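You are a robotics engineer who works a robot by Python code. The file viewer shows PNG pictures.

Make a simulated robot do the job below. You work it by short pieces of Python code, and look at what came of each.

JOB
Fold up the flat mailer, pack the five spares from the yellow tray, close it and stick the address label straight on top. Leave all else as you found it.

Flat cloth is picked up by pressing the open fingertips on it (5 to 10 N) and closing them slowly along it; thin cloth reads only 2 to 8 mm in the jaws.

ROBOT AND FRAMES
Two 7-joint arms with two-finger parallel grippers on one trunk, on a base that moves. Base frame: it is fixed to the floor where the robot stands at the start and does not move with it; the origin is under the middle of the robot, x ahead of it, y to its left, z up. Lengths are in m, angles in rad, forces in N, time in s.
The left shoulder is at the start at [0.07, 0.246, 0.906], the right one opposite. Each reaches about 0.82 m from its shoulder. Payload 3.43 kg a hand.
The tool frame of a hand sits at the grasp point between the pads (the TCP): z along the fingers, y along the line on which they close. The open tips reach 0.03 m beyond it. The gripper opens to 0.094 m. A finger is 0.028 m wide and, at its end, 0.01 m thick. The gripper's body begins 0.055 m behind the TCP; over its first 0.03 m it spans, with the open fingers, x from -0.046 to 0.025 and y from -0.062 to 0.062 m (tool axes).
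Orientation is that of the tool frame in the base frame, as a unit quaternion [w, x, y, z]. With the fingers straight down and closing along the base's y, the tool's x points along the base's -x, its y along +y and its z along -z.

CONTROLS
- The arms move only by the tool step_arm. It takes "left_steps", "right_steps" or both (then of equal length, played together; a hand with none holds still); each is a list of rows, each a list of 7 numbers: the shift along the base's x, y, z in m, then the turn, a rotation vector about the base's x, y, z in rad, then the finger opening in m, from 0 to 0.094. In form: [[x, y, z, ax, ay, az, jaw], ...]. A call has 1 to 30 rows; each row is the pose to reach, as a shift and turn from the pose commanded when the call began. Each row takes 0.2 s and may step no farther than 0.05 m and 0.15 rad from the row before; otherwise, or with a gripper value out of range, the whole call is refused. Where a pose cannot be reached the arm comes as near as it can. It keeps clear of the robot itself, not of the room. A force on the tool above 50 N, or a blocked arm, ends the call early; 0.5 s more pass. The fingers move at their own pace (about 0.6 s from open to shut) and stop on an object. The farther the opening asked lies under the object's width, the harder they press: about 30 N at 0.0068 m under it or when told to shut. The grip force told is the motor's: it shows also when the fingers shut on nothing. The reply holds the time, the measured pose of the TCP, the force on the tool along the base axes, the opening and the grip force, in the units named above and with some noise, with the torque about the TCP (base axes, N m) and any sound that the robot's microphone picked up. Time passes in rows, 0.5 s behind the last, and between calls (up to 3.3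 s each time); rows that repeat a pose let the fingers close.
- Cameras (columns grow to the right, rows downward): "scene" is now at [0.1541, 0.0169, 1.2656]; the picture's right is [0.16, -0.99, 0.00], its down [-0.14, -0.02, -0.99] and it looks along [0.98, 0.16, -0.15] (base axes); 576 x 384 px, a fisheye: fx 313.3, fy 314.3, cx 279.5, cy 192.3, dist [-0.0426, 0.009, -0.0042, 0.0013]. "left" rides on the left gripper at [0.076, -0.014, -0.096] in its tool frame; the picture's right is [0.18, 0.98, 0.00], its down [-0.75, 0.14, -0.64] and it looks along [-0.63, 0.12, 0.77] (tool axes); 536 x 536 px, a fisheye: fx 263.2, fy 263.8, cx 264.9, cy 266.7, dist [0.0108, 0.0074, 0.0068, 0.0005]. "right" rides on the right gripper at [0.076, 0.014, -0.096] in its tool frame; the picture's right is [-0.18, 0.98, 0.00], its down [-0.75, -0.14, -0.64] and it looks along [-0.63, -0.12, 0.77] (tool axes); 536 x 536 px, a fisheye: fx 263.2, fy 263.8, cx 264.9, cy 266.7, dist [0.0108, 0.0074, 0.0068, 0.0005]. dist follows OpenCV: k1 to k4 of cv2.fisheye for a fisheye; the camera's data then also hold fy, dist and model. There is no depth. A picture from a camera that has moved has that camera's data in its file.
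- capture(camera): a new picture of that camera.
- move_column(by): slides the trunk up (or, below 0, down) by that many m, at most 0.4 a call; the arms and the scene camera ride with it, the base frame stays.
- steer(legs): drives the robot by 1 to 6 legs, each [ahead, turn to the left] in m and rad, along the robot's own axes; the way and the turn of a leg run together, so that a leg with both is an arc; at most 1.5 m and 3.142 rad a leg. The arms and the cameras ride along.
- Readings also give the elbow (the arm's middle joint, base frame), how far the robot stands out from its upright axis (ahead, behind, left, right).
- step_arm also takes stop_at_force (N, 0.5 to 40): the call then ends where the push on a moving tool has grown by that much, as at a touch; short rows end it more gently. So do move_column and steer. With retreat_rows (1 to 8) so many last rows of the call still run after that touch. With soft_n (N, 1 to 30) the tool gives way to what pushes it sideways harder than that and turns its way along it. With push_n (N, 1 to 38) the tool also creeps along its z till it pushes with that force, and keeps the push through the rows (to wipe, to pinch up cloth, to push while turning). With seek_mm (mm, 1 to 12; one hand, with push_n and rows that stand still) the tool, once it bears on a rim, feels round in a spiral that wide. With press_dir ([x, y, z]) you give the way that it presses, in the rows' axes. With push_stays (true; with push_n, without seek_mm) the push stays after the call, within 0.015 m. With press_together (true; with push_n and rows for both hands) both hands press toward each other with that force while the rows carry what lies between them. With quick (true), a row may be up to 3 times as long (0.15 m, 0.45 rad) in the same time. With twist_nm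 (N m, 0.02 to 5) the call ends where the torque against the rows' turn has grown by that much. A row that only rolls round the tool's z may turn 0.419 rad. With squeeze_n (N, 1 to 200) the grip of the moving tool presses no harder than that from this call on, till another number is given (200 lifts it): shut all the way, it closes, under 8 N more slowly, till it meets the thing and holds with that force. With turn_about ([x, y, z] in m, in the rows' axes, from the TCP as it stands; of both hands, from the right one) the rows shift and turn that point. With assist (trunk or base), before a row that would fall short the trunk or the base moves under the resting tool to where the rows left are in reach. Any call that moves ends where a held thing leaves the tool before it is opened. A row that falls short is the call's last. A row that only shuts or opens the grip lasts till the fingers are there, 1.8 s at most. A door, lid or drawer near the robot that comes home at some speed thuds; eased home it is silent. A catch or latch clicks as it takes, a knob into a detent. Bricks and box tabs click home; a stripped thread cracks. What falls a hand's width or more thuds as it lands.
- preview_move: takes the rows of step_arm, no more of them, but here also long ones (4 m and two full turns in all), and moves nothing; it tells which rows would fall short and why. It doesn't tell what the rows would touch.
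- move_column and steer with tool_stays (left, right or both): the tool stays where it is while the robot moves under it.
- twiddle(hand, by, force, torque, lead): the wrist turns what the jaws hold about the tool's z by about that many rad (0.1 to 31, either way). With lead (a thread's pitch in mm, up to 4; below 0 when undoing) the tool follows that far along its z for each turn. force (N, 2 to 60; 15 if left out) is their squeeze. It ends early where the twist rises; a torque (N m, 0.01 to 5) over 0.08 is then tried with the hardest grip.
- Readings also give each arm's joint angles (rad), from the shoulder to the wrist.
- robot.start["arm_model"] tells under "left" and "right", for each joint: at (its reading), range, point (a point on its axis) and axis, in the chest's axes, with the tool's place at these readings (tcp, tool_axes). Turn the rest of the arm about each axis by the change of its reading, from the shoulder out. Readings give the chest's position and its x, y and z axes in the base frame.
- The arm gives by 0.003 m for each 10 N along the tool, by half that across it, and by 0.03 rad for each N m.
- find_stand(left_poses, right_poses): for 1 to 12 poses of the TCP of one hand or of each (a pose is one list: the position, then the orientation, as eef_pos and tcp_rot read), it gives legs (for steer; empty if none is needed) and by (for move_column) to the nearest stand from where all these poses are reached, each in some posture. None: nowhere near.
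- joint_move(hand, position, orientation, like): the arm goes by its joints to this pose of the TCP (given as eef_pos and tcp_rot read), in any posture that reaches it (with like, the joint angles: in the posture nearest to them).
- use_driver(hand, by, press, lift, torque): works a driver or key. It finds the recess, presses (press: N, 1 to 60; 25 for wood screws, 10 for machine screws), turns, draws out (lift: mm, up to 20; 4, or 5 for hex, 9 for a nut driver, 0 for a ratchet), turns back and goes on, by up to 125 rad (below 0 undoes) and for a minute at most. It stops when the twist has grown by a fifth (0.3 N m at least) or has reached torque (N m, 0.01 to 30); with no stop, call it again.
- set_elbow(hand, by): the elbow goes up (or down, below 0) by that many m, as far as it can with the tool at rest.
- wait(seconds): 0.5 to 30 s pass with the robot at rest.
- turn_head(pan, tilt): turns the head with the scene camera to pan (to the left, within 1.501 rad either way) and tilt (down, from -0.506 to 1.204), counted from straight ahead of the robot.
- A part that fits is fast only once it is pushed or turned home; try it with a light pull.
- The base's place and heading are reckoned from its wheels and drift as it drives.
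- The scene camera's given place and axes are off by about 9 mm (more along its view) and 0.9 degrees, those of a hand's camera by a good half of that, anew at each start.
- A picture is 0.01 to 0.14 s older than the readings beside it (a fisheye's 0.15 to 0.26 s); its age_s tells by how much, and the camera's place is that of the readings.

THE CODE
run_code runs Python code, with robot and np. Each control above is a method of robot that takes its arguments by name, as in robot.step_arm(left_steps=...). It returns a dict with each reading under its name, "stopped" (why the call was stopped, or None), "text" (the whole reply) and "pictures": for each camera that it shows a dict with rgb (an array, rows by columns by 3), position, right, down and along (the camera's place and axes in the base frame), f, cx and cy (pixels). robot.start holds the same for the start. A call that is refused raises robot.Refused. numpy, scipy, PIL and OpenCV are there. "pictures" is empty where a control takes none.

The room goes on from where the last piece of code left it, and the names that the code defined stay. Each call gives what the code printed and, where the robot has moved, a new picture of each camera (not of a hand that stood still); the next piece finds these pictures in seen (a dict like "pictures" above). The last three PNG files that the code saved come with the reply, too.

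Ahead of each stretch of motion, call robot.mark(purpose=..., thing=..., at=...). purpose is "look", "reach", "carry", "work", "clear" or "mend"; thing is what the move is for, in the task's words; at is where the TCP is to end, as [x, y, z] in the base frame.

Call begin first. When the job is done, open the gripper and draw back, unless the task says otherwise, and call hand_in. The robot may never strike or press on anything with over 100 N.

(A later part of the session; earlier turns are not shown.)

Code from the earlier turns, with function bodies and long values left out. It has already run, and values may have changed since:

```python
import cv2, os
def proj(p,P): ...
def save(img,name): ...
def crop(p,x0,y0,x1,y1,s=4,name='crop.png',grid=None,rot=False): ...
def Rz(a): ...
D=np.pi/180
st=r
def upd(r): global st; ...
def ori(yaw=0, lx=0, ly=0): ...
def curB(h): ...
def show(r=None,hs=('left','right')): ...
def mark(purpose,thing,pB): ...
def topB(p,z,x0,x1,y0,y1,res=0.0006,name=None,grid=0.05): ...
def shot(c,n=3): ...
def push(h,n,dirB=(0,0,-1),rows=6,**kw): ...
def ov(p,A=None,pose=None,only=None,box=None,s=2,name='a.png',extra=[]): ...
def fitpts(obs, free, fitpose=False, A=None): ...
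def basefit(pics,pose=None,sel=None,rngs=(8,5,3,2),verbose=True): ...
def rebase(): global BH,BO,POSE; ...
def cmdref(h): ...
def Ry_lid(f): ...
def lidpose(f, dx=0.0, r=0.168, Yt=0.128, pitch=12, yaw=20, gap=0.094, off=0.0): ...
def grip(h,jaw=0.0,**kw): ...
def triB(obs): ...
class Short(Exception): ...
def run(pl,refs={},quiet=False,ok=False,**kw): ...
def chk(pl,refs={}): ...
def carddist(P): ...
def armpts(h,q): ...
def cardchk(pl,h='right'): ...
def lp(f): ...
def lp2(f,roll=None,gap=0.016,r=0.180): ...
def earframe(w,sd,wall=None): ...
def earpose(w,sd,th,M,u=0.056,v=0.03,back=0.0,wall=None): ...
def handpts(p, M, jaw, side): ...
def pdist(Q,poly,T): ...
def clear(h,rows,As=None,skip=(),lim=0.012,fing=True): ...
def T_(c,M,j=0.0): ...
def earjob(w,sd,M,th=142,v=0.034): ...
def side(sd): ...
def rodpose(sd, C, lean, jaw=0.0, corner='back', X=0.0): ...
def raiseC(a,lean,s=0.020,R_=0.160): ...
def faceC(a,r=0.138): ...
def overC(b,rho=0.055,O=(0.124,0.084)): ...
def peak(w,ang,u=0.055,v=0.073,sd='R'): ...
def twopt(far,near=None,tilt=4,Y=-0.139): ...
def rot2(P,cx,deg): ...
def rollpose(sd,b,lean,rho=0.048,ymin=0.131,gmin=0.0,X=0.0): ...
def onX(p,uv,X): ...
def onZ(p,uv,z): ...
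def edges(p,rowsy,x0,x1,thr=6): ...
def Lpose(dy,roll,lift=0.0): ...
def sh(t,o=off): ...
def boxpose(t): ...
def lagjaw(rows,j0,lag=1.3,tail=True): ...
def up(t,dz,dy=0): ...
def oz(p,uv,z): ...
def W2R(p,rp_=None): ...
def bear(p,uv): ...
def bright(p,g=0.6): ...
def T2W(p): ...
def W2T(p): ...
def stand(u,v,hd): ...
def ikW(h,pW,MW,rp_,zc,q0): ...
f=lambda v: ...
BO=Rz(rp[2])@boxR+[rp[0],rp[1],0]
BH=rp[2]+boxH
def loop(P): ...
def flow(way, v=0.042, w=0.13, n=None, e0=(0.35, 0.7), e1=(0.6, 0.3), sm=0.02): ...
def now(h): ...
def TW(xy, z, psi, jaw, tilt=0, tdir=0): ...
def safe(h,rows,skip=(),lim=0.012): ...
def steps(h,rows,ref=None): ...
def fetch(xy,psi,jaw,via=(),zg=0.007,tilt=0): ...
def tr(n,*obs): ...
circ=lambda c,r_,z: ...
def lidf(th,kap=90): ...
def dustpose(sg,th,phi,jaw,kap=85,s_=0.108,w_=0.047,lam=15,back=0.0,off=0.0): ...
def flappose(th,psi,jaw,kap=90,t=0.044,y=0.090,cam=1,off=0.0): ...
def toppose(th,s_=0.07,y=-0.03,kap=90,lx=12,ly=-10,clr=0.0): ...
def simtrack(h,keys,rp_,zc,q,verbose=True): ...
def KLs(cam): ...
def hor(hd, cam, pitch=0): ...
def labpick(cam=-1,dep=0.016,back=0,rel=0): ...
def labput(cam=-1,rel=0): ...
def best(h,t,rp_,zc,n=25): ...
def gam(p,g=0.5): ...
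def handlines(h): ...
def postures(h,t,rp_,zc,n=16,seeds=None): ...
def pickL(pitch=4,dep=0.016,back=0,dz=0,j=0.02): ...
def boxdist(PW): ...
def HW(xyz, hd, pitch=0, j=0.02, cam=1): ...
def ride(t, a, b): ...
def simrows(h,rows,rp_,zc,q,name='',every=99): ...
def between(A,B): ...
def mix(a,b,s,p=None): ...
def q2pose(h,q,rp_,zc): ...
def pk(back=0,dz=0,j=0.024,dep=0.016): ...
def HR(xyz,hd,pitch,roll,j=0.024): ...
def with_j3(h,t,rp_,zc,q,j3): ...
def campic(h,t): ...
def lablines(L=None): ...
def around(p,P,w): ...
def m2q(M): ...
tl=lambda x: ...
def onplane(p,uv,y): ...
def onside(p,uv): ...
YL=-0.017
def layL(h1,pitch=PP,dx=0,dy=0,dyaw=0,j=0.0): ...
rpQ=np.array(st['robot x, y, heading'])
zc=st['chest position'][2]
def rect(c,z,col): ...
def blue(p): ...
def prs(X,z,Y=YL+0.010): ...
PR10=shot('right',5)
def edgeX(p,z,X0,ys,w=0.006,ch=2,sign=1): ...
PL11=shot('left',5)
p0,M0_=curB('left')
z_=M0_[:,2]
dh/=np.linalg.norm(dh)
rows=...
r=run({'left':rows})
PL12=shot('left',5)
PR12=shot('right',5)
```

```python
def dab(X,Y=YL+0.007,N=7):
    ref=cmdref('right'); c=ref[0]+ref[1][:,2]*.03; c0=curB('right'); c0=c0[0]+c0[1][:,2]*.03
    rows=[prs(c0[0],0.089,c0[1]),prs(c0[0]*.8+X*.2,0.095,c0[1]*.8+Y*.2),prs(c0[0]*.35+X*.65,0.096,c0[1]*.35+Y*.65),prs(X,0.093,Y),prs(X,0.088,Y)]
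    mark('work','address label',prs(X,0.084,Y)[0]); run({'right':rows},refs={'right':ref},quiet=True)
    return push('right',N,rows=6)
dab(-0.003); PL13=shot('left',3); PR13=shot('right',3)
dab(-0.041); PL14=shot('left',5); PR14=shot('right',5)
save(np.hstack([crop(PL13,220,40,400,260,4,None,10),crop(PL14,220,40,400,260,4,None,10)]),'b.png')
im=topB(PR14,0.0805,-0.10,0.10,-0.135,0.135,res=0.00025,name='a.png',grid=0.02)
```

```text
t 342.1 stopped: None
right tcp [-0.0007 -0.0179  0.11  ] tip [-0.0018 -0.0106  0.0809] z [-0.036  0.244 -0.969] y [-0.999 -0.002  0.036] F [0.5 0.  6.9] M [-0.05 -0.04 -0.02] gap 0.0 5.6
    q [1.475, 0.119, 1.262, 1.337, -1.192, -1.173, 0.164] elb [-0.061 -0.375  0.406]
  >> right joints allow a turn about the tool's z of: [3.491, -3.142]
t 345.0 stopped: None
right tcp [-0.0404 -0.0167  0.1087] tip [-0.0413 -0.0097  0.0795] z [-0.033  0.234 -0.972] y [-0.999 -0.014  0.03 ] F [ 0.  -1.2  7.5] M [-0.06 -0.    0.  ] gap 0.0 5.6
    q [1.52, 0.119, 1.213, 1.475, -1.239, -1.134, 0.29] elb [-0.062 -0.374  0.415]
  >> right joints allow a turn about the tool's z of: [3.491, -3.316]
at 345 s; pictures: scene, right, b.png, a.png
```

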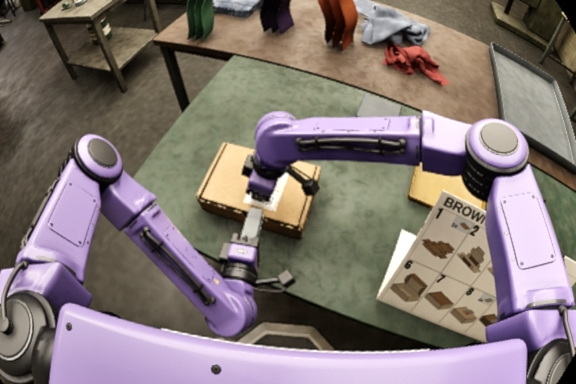

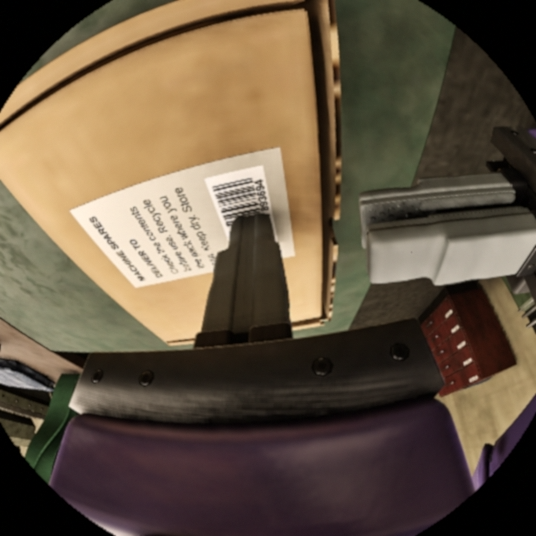

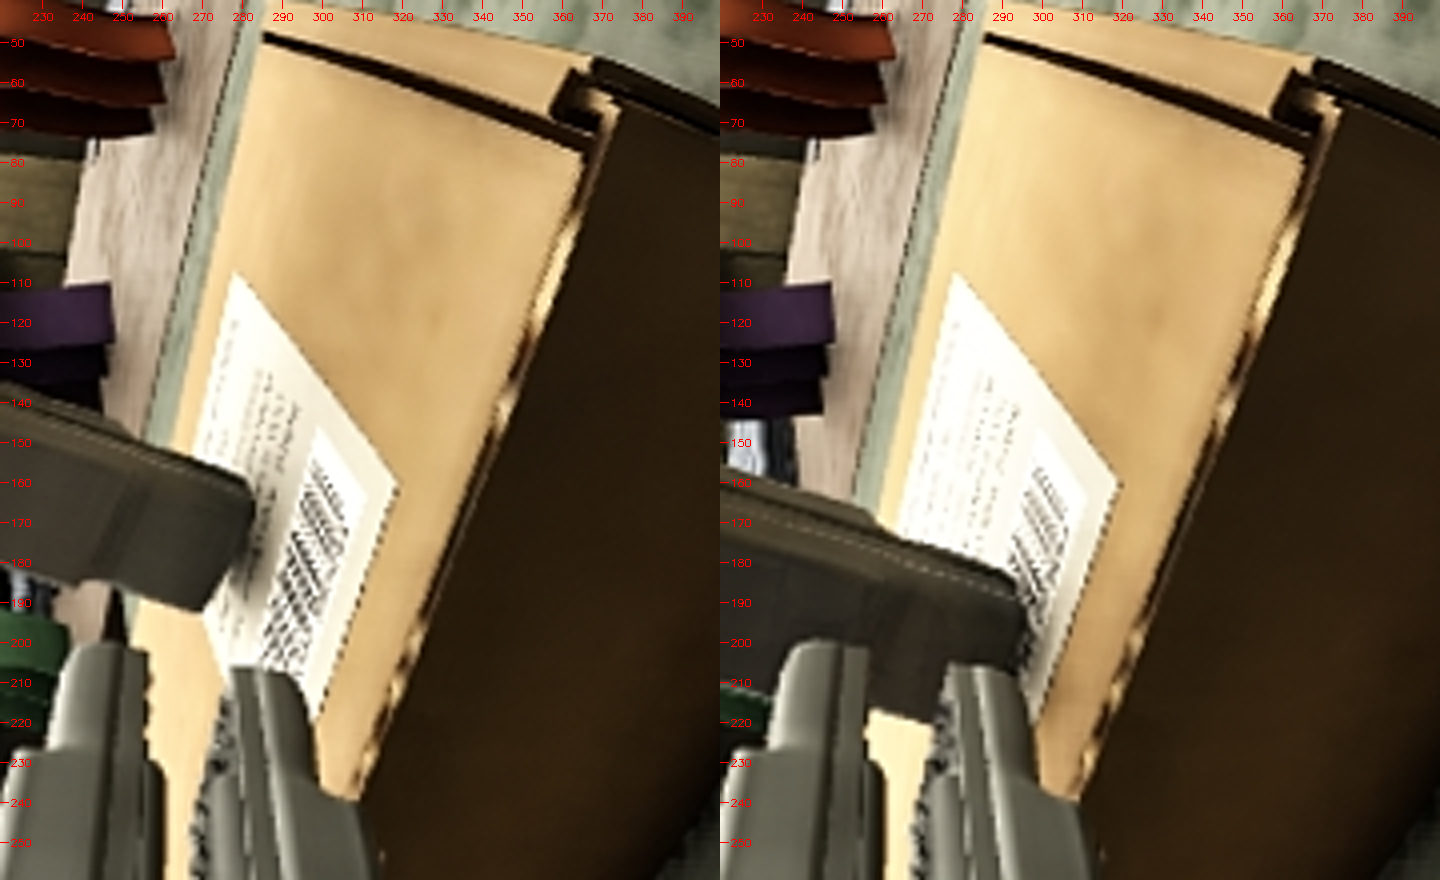

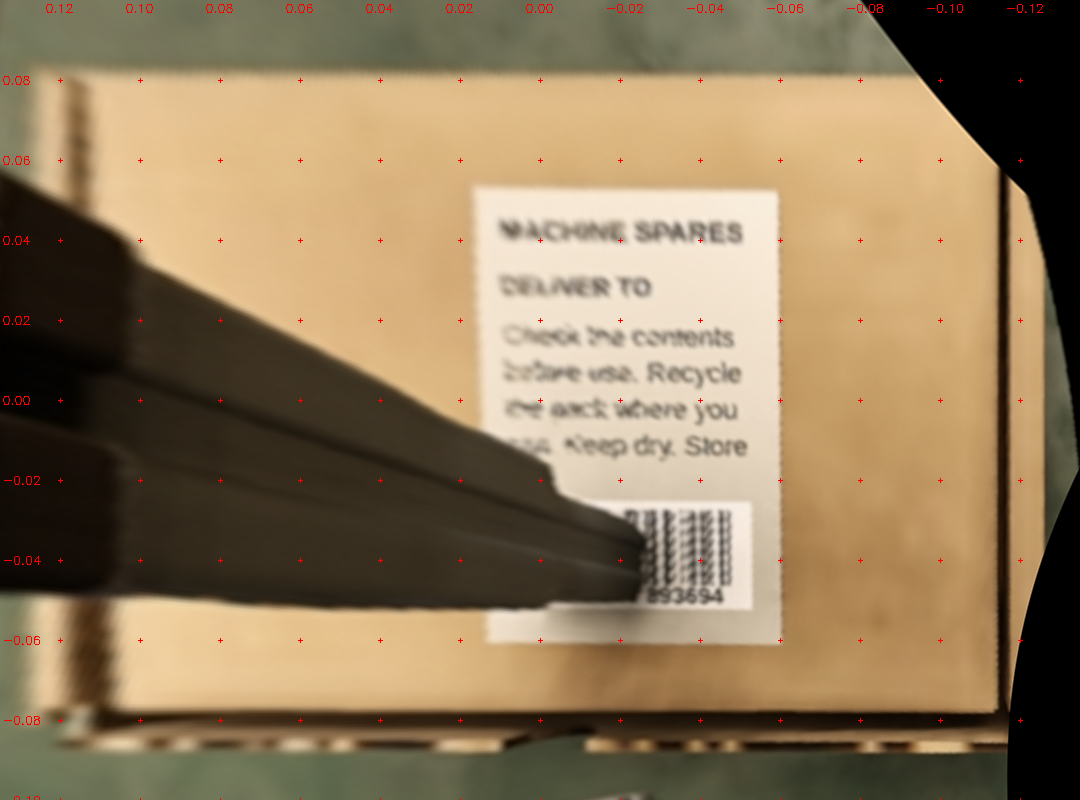

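```python
def labrel(p,z=0.0795):
    a=edgeX(p,z+.001,0.053,np.linspace(-0.054,-0.01,12),w=0.012,sign=-1); b=edgeX(p,z+.001,0.082,np.linspace(-0.06,0.0,12),w=0.012,ch=0,sign=-1); print('label far',a,'lid far',b,'margin %.4f'%(b[1]-a[1]))
labrel(PR14)
ex=Rz(BH)@np.array([1,0,0.])
mark('work','address label',prs(0.04,0.084)[0])
r=upd(robot.step_arm(right_steps=[[*map(float,ex*s),0,0,0,0.0] for s in (0.002,0.005,0.008,0.010)],push_n=5,press_dir=[0,0,-1])); show(r,('right',))
PR15=shot('right',5); PL15=shot('left',3); labrel(PR15)
im=topB(PR15,0.0805,-0.10,0.10,-0.135,0.135,res=0.00025,name='a.png',grid=0.02)
save(np.hstack([crop(PL14,220,40,400,260,4,None,10),crop(PL15,220,40,400,260,4,None,10)]),'b.png')
```

```text
label far (np.float64(-0.32), 0.0526, 0.00014) lid far (np.float64(-0.38), 0.0813, 0.00011) margin 0.0287
t 346.2 stopped: None
right tcp [-0.0337 -0.0168  0.1084] tip [-0.0347 -0.0098  0.0792] z [-0.035  0.234 -0.972] y [-0.999 -0.011  0.033] F [-2.9 -0.4  4.3] M [-0.04  0.06 -0.03] gap 0.0 5.2
    q [1.517, 0.115, 1.218, 1.442, -1.216, -1.141, 0.257] elb [-0.06  -0.375  0.41 ]
  >> right joints allow a turn about the tool's z of: [3.491, -3.316]
label far (np.float64(7.68), 0.0512, 0.00599) lid far (np.float64(0.28), 0.0859, 0.00016) margin 0.0347
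at 346 s; pictures: scene, right, a.png, b.png
```

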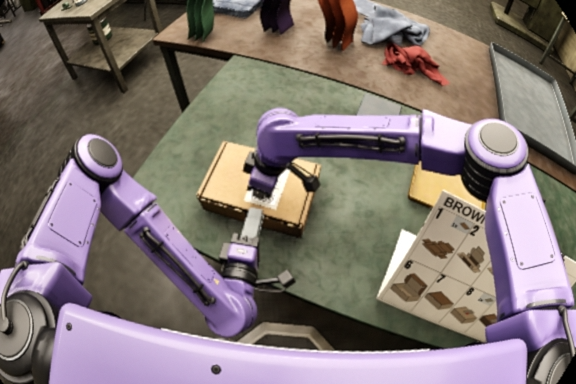

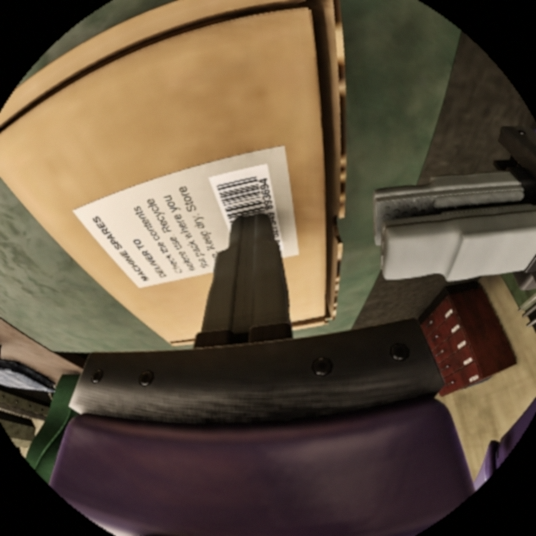

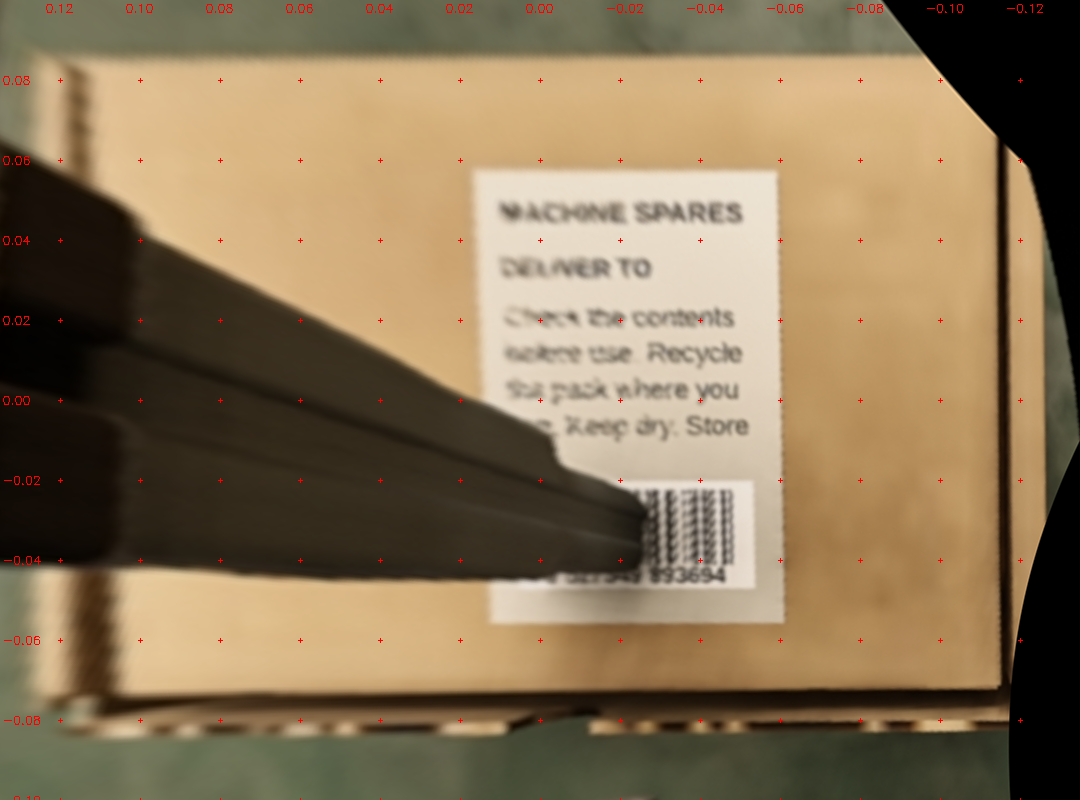

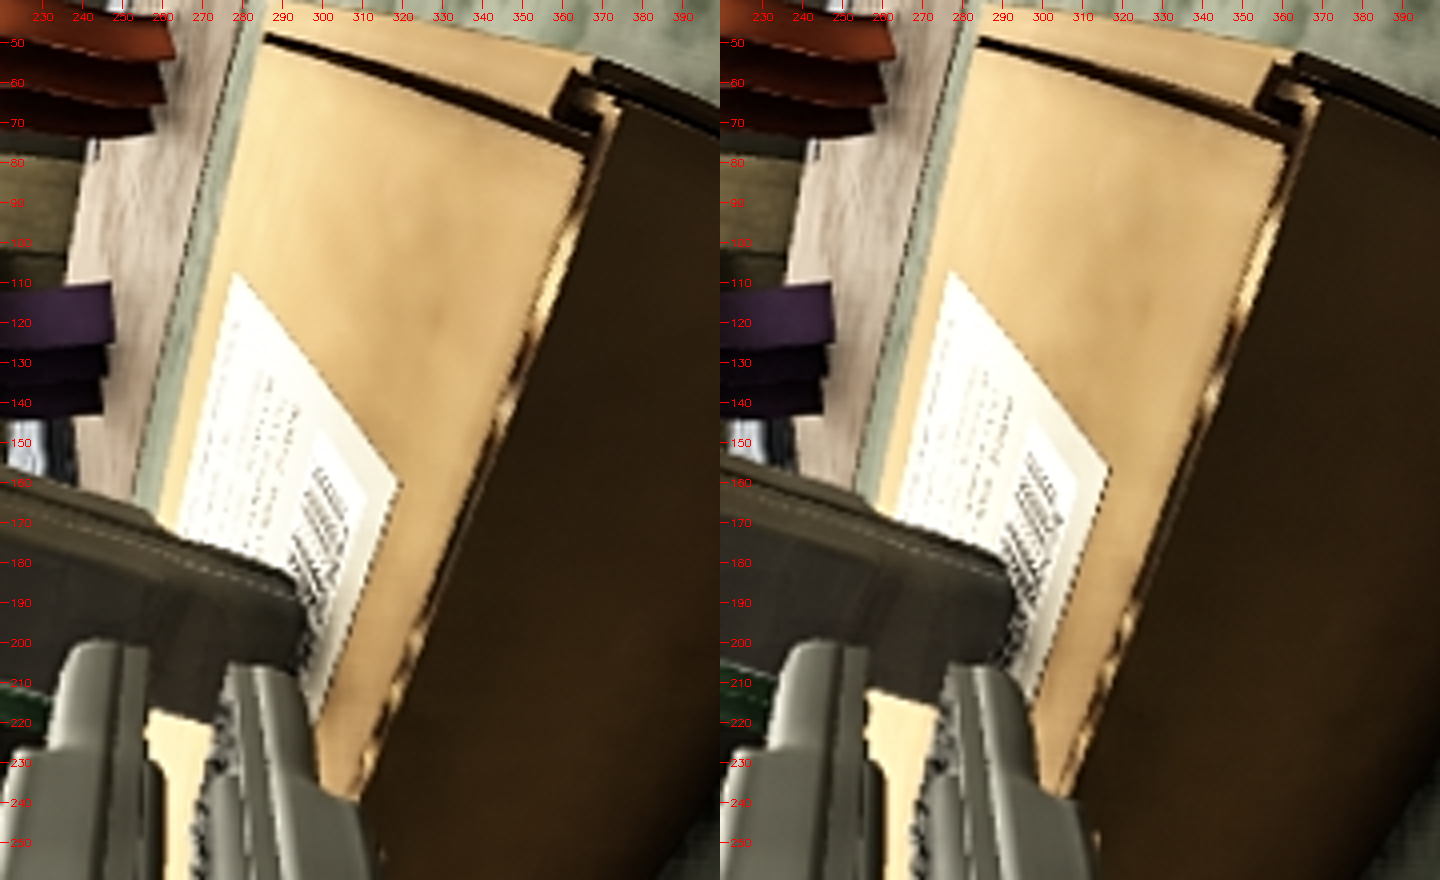

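```python
l0=now('left'); rf=cmdref('right'); r0=(*rf,0.0)
endR=T_((0.02,-0.14,0.26),ori(90,4,-24),0.06)
endL=T_((-0.12,0.13,0.21),hor(-18,-1,20),0.06)
rowsR=flow([r0,(r0[0]+[0,0,0.045],r0[1],0.0),mix(r0,endR,0.55,r0[0]+[0.025,-0.06,0.125]),endR],v=0.036)
rowsL=flow([l0,mix(l0,endL,0.25,l0[0]+[-0.012,0.03,0.035]),endL],n=len(rowsR))
rowsR=lagjaw(rowsR,0.0); rowsL=lagjaw(rowsL,l0[2])
qL,PA=simrows('left',rowsL,rpQ,zc,np.array(st['left_joint angles']),'back'); qR,PB=simrows('right',rowsR,rpQ,zc,np.array(st['right_joint angles']),'back')
print(between(PA,PB),steps('left',rowsL),steps('right',rowsR,rf),[round(t[2],3) for t in rowsR]); clear('left',rowsL)
pl={'left':rowsL,'right':rowsR}; chk(pl,{'right':rf})
assert between(PA,PB)>0.02
mark('clear','mailer',endR[0]); run(pl,refs={'right':rf})
PSf=shot('scene',8); PRf_=shot('right',5); PLf=shot('left',5)
crop(PSf,170,110,350,260,6,'a.png',20)
topB(PSf,0.0795,-0.11,0.11,-0.15,0.15,res=0.0003,name='b.png',grid=0.02)
```

```text
back left 9 q [ 2.41  0.43 -0.45  2.5  -1.58  1.58  0.93] arm-card 0.357 arm-box 0.229 hand-card 0.230 hand-box 0.020 ikerr 0.0155 elb [0.43 0.44 1.41]
back right 9 q [ 1.75  0.72  1.42  1.83 -0.88 -1.33  0.04] arm-card 0.146 arm-box 0.221 hand-card 0.108 hand-box 0.004 ikerr 0.0001 elb [ 0.6  -0.33  1.28]
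0.038911134824530604 (np.float64(0.02944885532986493), 0.07306183689202955) (np.float64(0.035149744555866884), 0.034844693558650934) [0.0, 0.0, 0.0, 0.006, 0.017, 0.028, 0.039, 0.048, 0.06]
left hand would fall short: row 5, 6, 7, 8, 9 (row 5: joint 4 at its end (1 is at the shoulder); short by 0.019 m and 0.035 rad; the last pose is in reach with the trunk moved by -0.35 m; with assist the robot looks for a place from which the rows are in reach)
Traceback (most recent call last):
  File "code203", line 10, in <module>
    pl={'left':rowsL,'right':rowsR}; chk(pl,{'right':rf})
                                     ~~~^^^^^^^^^^^^^^^^^
  File "code43", line 13, in chk
    if 'every row is in reach' not in r['text']: print(r['text']); raise Short()
                                                                   ^^^^^^^^^^^^^
Short
at 346 s; pictures: scene
```

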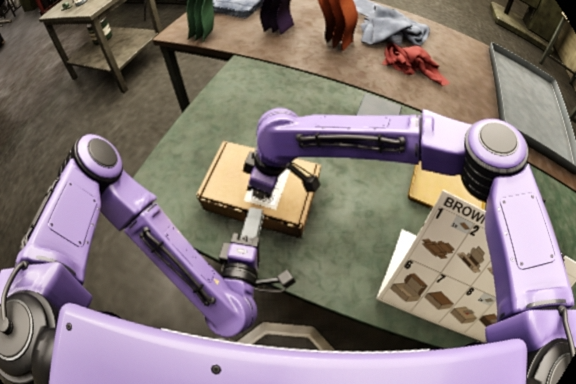

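```python
endL=T_((-0.075,0.235,0.175),hor(3,-1,10),0.06)
rowsR=flow([r0,(r0[0]+[0,0,0.045],r0[1],0.0),mix(r0,endR,0.55,r0[0]+[0.025,-0.06,0.125]),endR],n=10)
rowsL=flow([l0,mix(l0,endL,0.2,l0[0]+[-0.002,0.05,0.022]),endL],n=10)
rowsR=lagjaw(rowsR,0.0); rowsL=lagjaw(rowsL,l0[2])
qL,PA=simrows('left',rowsL,rpQ,zc,np.array(st['left_joint angles']),'back',3); qR,PB=simrows('right',rowsR,rpQ,zc,np.array(st['right_joint angles']),'back')
print(between(PA,PB),steps('left',rowsL),steps('right',rowsR,rf)); clear('left',rowsL)
pl={'left':rowsL,'right':rowsR}; chk(pl,{'right':rf})
assert between(PA,PB)>0.02 and min(boxdist(a[1]) for a in PA)>0.012
mark('clear','mailer',endR[0]); run(pl,refs={'right':rf})
PSf=shot('scene',8); PRf_=shot('right',5); PLf=shot('left',5)
crop(PSf,170,110,350,260,6,'a.png',20)
im=topB(PSf,0.0795,-0.11,0.11,-0.15,0.15,res=0.0003,name='b.png',grid=0.02)
```

```text
2 [ 1.52  0.56  0.48  2.33 -1.37  2.32 -0.09] [0.412 0.234 0.29  0.035]
     5 [ 1.9   0.76  0.09  2.36 -1.32  1.92  0.35] [0.511 0.236 0.392 0.046]
     8 [ 2.2   0.76 -0.26  2.28 -1.37  1.7   0.73] [0.6   0.254 0.482 0.1  ]
back left 10 q [ 2.22  0.75 -0.29  2.26 -1.38  1.69  0.78] arm-card 0.355 arm-box 0.225 hand-card 0.231 hand-box 0.017 ikerr 0.0000 elb [0.41 0.51 1.34]
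back right 10 q [ 1.75  0.72  1.42  1.83 -0.88 -1.33  0.04] arm-card 0.145 arm-box 0.219 hand-card 0.108 hand-box 0.002 ikerr 0.0001 elb [ 0.6  -0.33  1.28]
0.038218570853594334 (np.float64(0.03455194463524021), 0.011372102240590527) (np.float64(0.030728394521659784), 0.030457664472899496)
t 348.7 stopped: None
left tcp [-0.1022  0.2332  0.1793] tip [-0.0727  0.2348  0.174 ] z [ 0.983  0.051 -0.176] y [-0.176 -0.011 -0.984] F [0.4 0.  0.2] M [-0.01 -0.03  0.01] gap 0.0599 0.1
    q [2.201, 0.724, -0.284, 2.248, -1.374, 1.7, 0.791] elb [-0.306  0.285  0.543]
right tcp [ 0.0263 -0.1538  0.2878] tip [ 0.0242 -0.1415  0.2605] z [-0.069  0.41  -0.909] y [-0.998 -0.025  0.064] F [-0.1  0.3  1.2] M [-0.03  0.01 -0.03] gap 0.0601 0.1
    q [1.752, 0.719, 1.412, 1.817, -0.878, -1.316, 0.026] elb [-0.078 -0.546  0.48 ]
  >> left joints allow a turn about the tool's z of: [4.363, -2.269] | right joints allow a turn about the tool's z of: [4.363, -3.316]
at 349 s; pictures: scene, right, left, a.png, b.png
```

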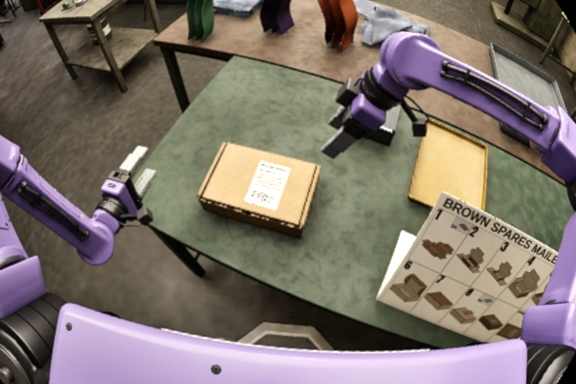

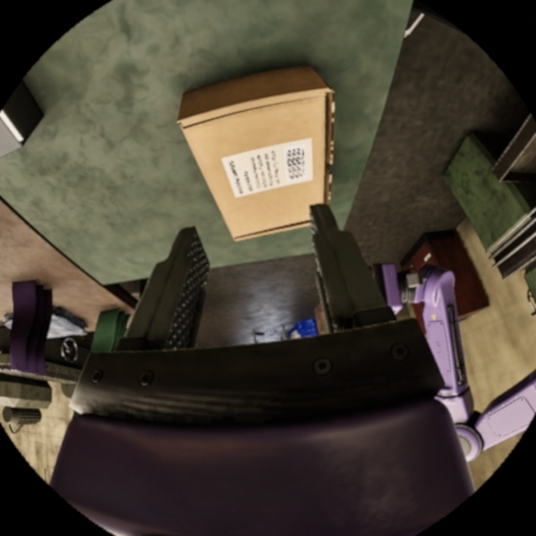

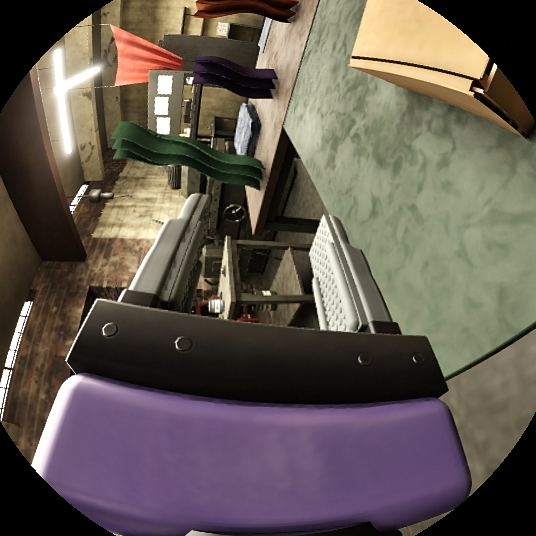

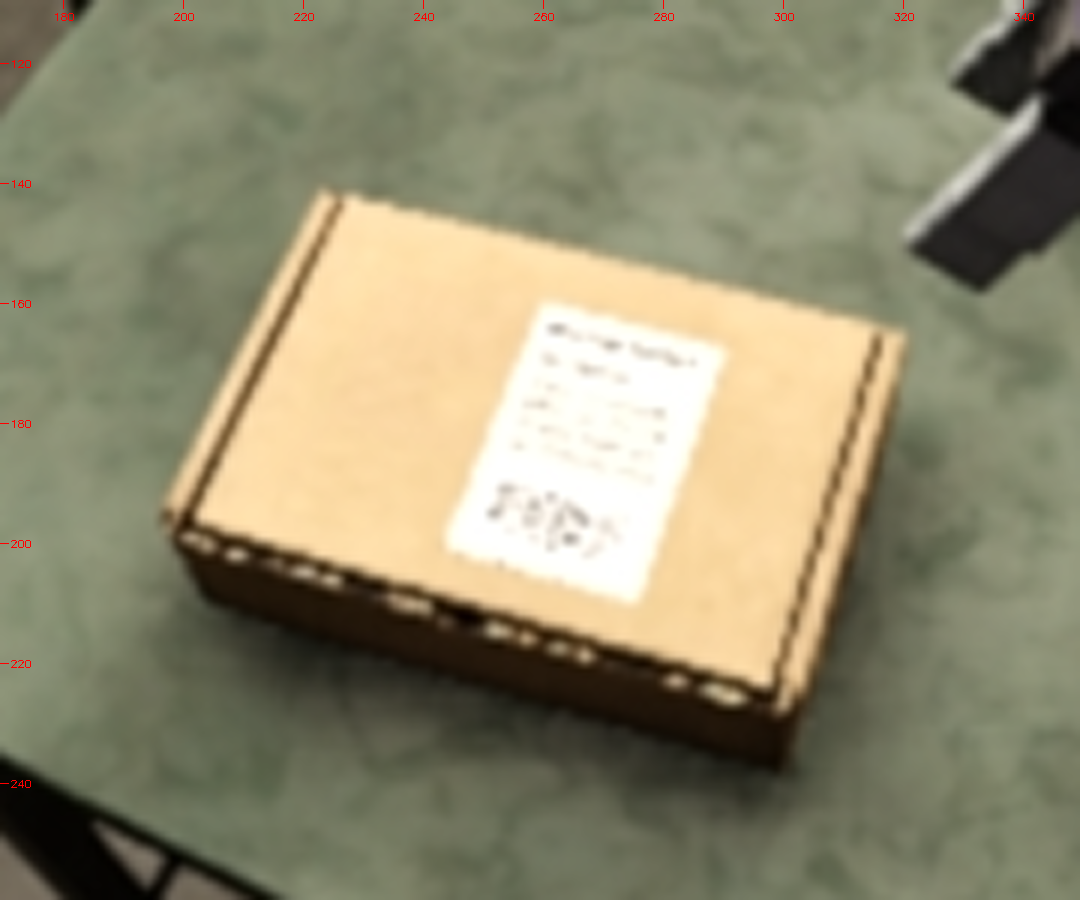

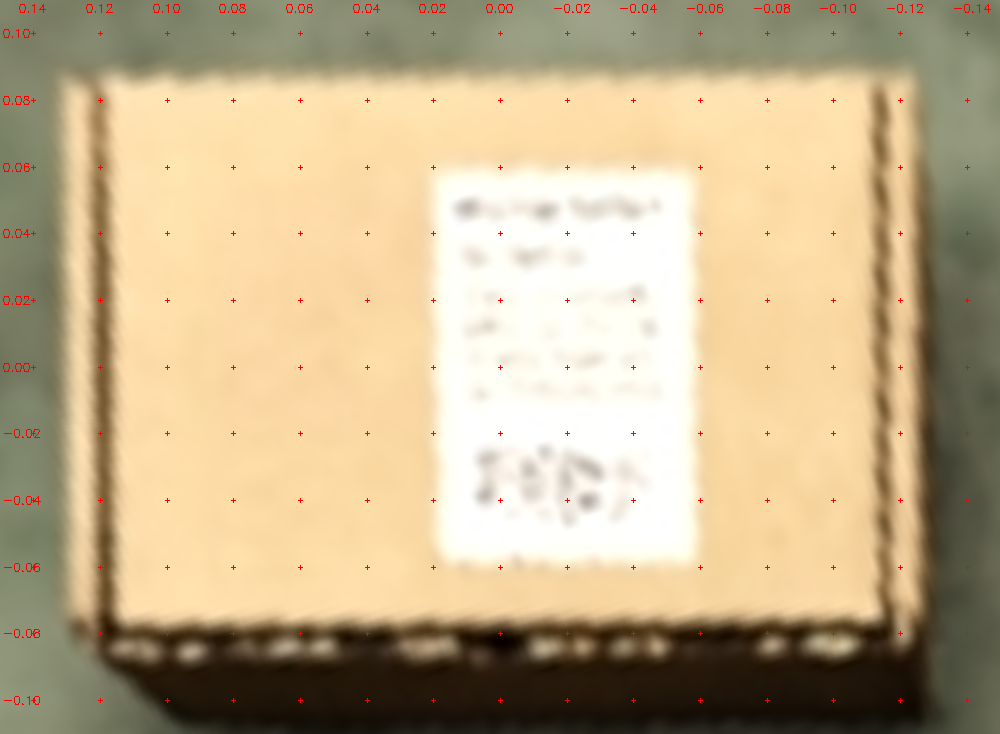

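```python
def edgeY(p,z,Y0,xs,w=0.005,ch=2,sign=1):
    out=[]
    for x in xs:
        ys=np.arange(Y0-w,Y0+w,0.0001); uv=proj(p,np.c_[np.full(len(ys),x),ys,np.full(len(ys),z)]@Rz(BH).T+BO).astype(np.float32)
        v=cv2.remap(p['rgb'].astype(np.float32),uv[None,:,0],uv[None,:,1],cv2.INTER_CUBIC)[0][:,ch]; g=np.convolve(np.gradient(v),np.hanning(15),'same')*sign; g[:8]=g[-8:]=0
        out.append(ys[np.argmax(g)])
    k=np.polyfit(xs,out,1); return round(np.arctan(k[0])/D,2),round(float(np.polyval(k,np.mean(xs))),4),round(float(np.std(np.polyval(k,xs)-out)),5)
for nm,p in (('scene',PSf),('right',PRf_)):
    xs=np.linspace(-0.05,0.05,30)
    print(nm,'label right edge',edgeY(p,0.0795,-0.059,xs),'left edge',edgeY(p,0.0795,0.018,xs,sign=-1),'lid right edge',edgeY(p,0.0795,-0.113,np.linspace(-.065,.075,30),ch=0),'lid far',edgeX(p,0.0795,0.087,np.linspace(-.1,.1,30),ch=0,sign=-1))
crop(PLf,340,0,536,150,6,'a.png',20); crop(PRf_,165,55,350,250,5,'b.png',20)
```

```text
scene label right edge (np.float64(0.5), -0.0581, 0.00065) left edge (np.float64(0.88), 0.0193, 0.00072) lid right edge (np.float64(0.75), -0.1124, 0.00052) lid far (np.float64(0.53), 0.0871, 0.00092)
right label right edge (np.float64(1.36), -0.0594, 0.00037) left edge (np.float64(1.97), 0.017, 0.00062) lid right edge (np.float64(0.84), -0.1144, 0.00024) lid far (np.float64(0.46), 0.0872, 0.0004)
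at 349 s; pictures: a.png, b.png
```

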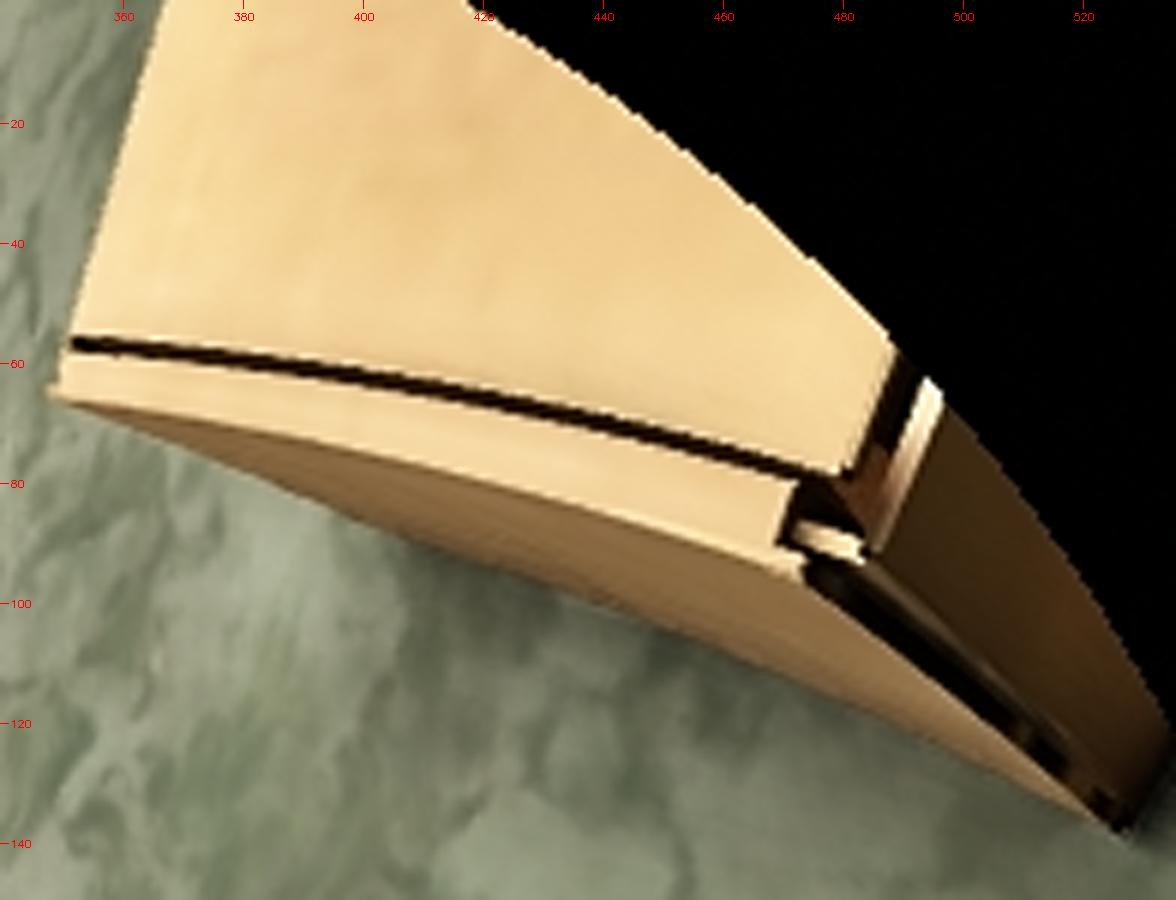

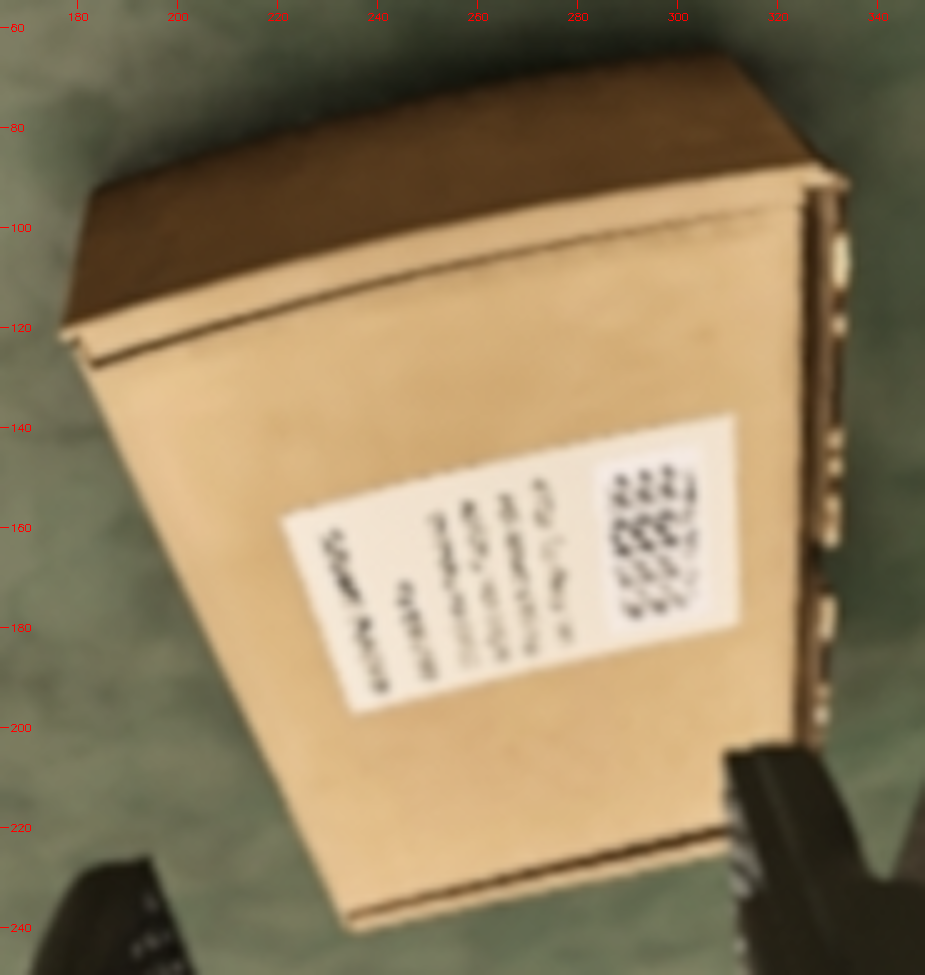

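Request:
hand_in()

```text
Handed in.
```

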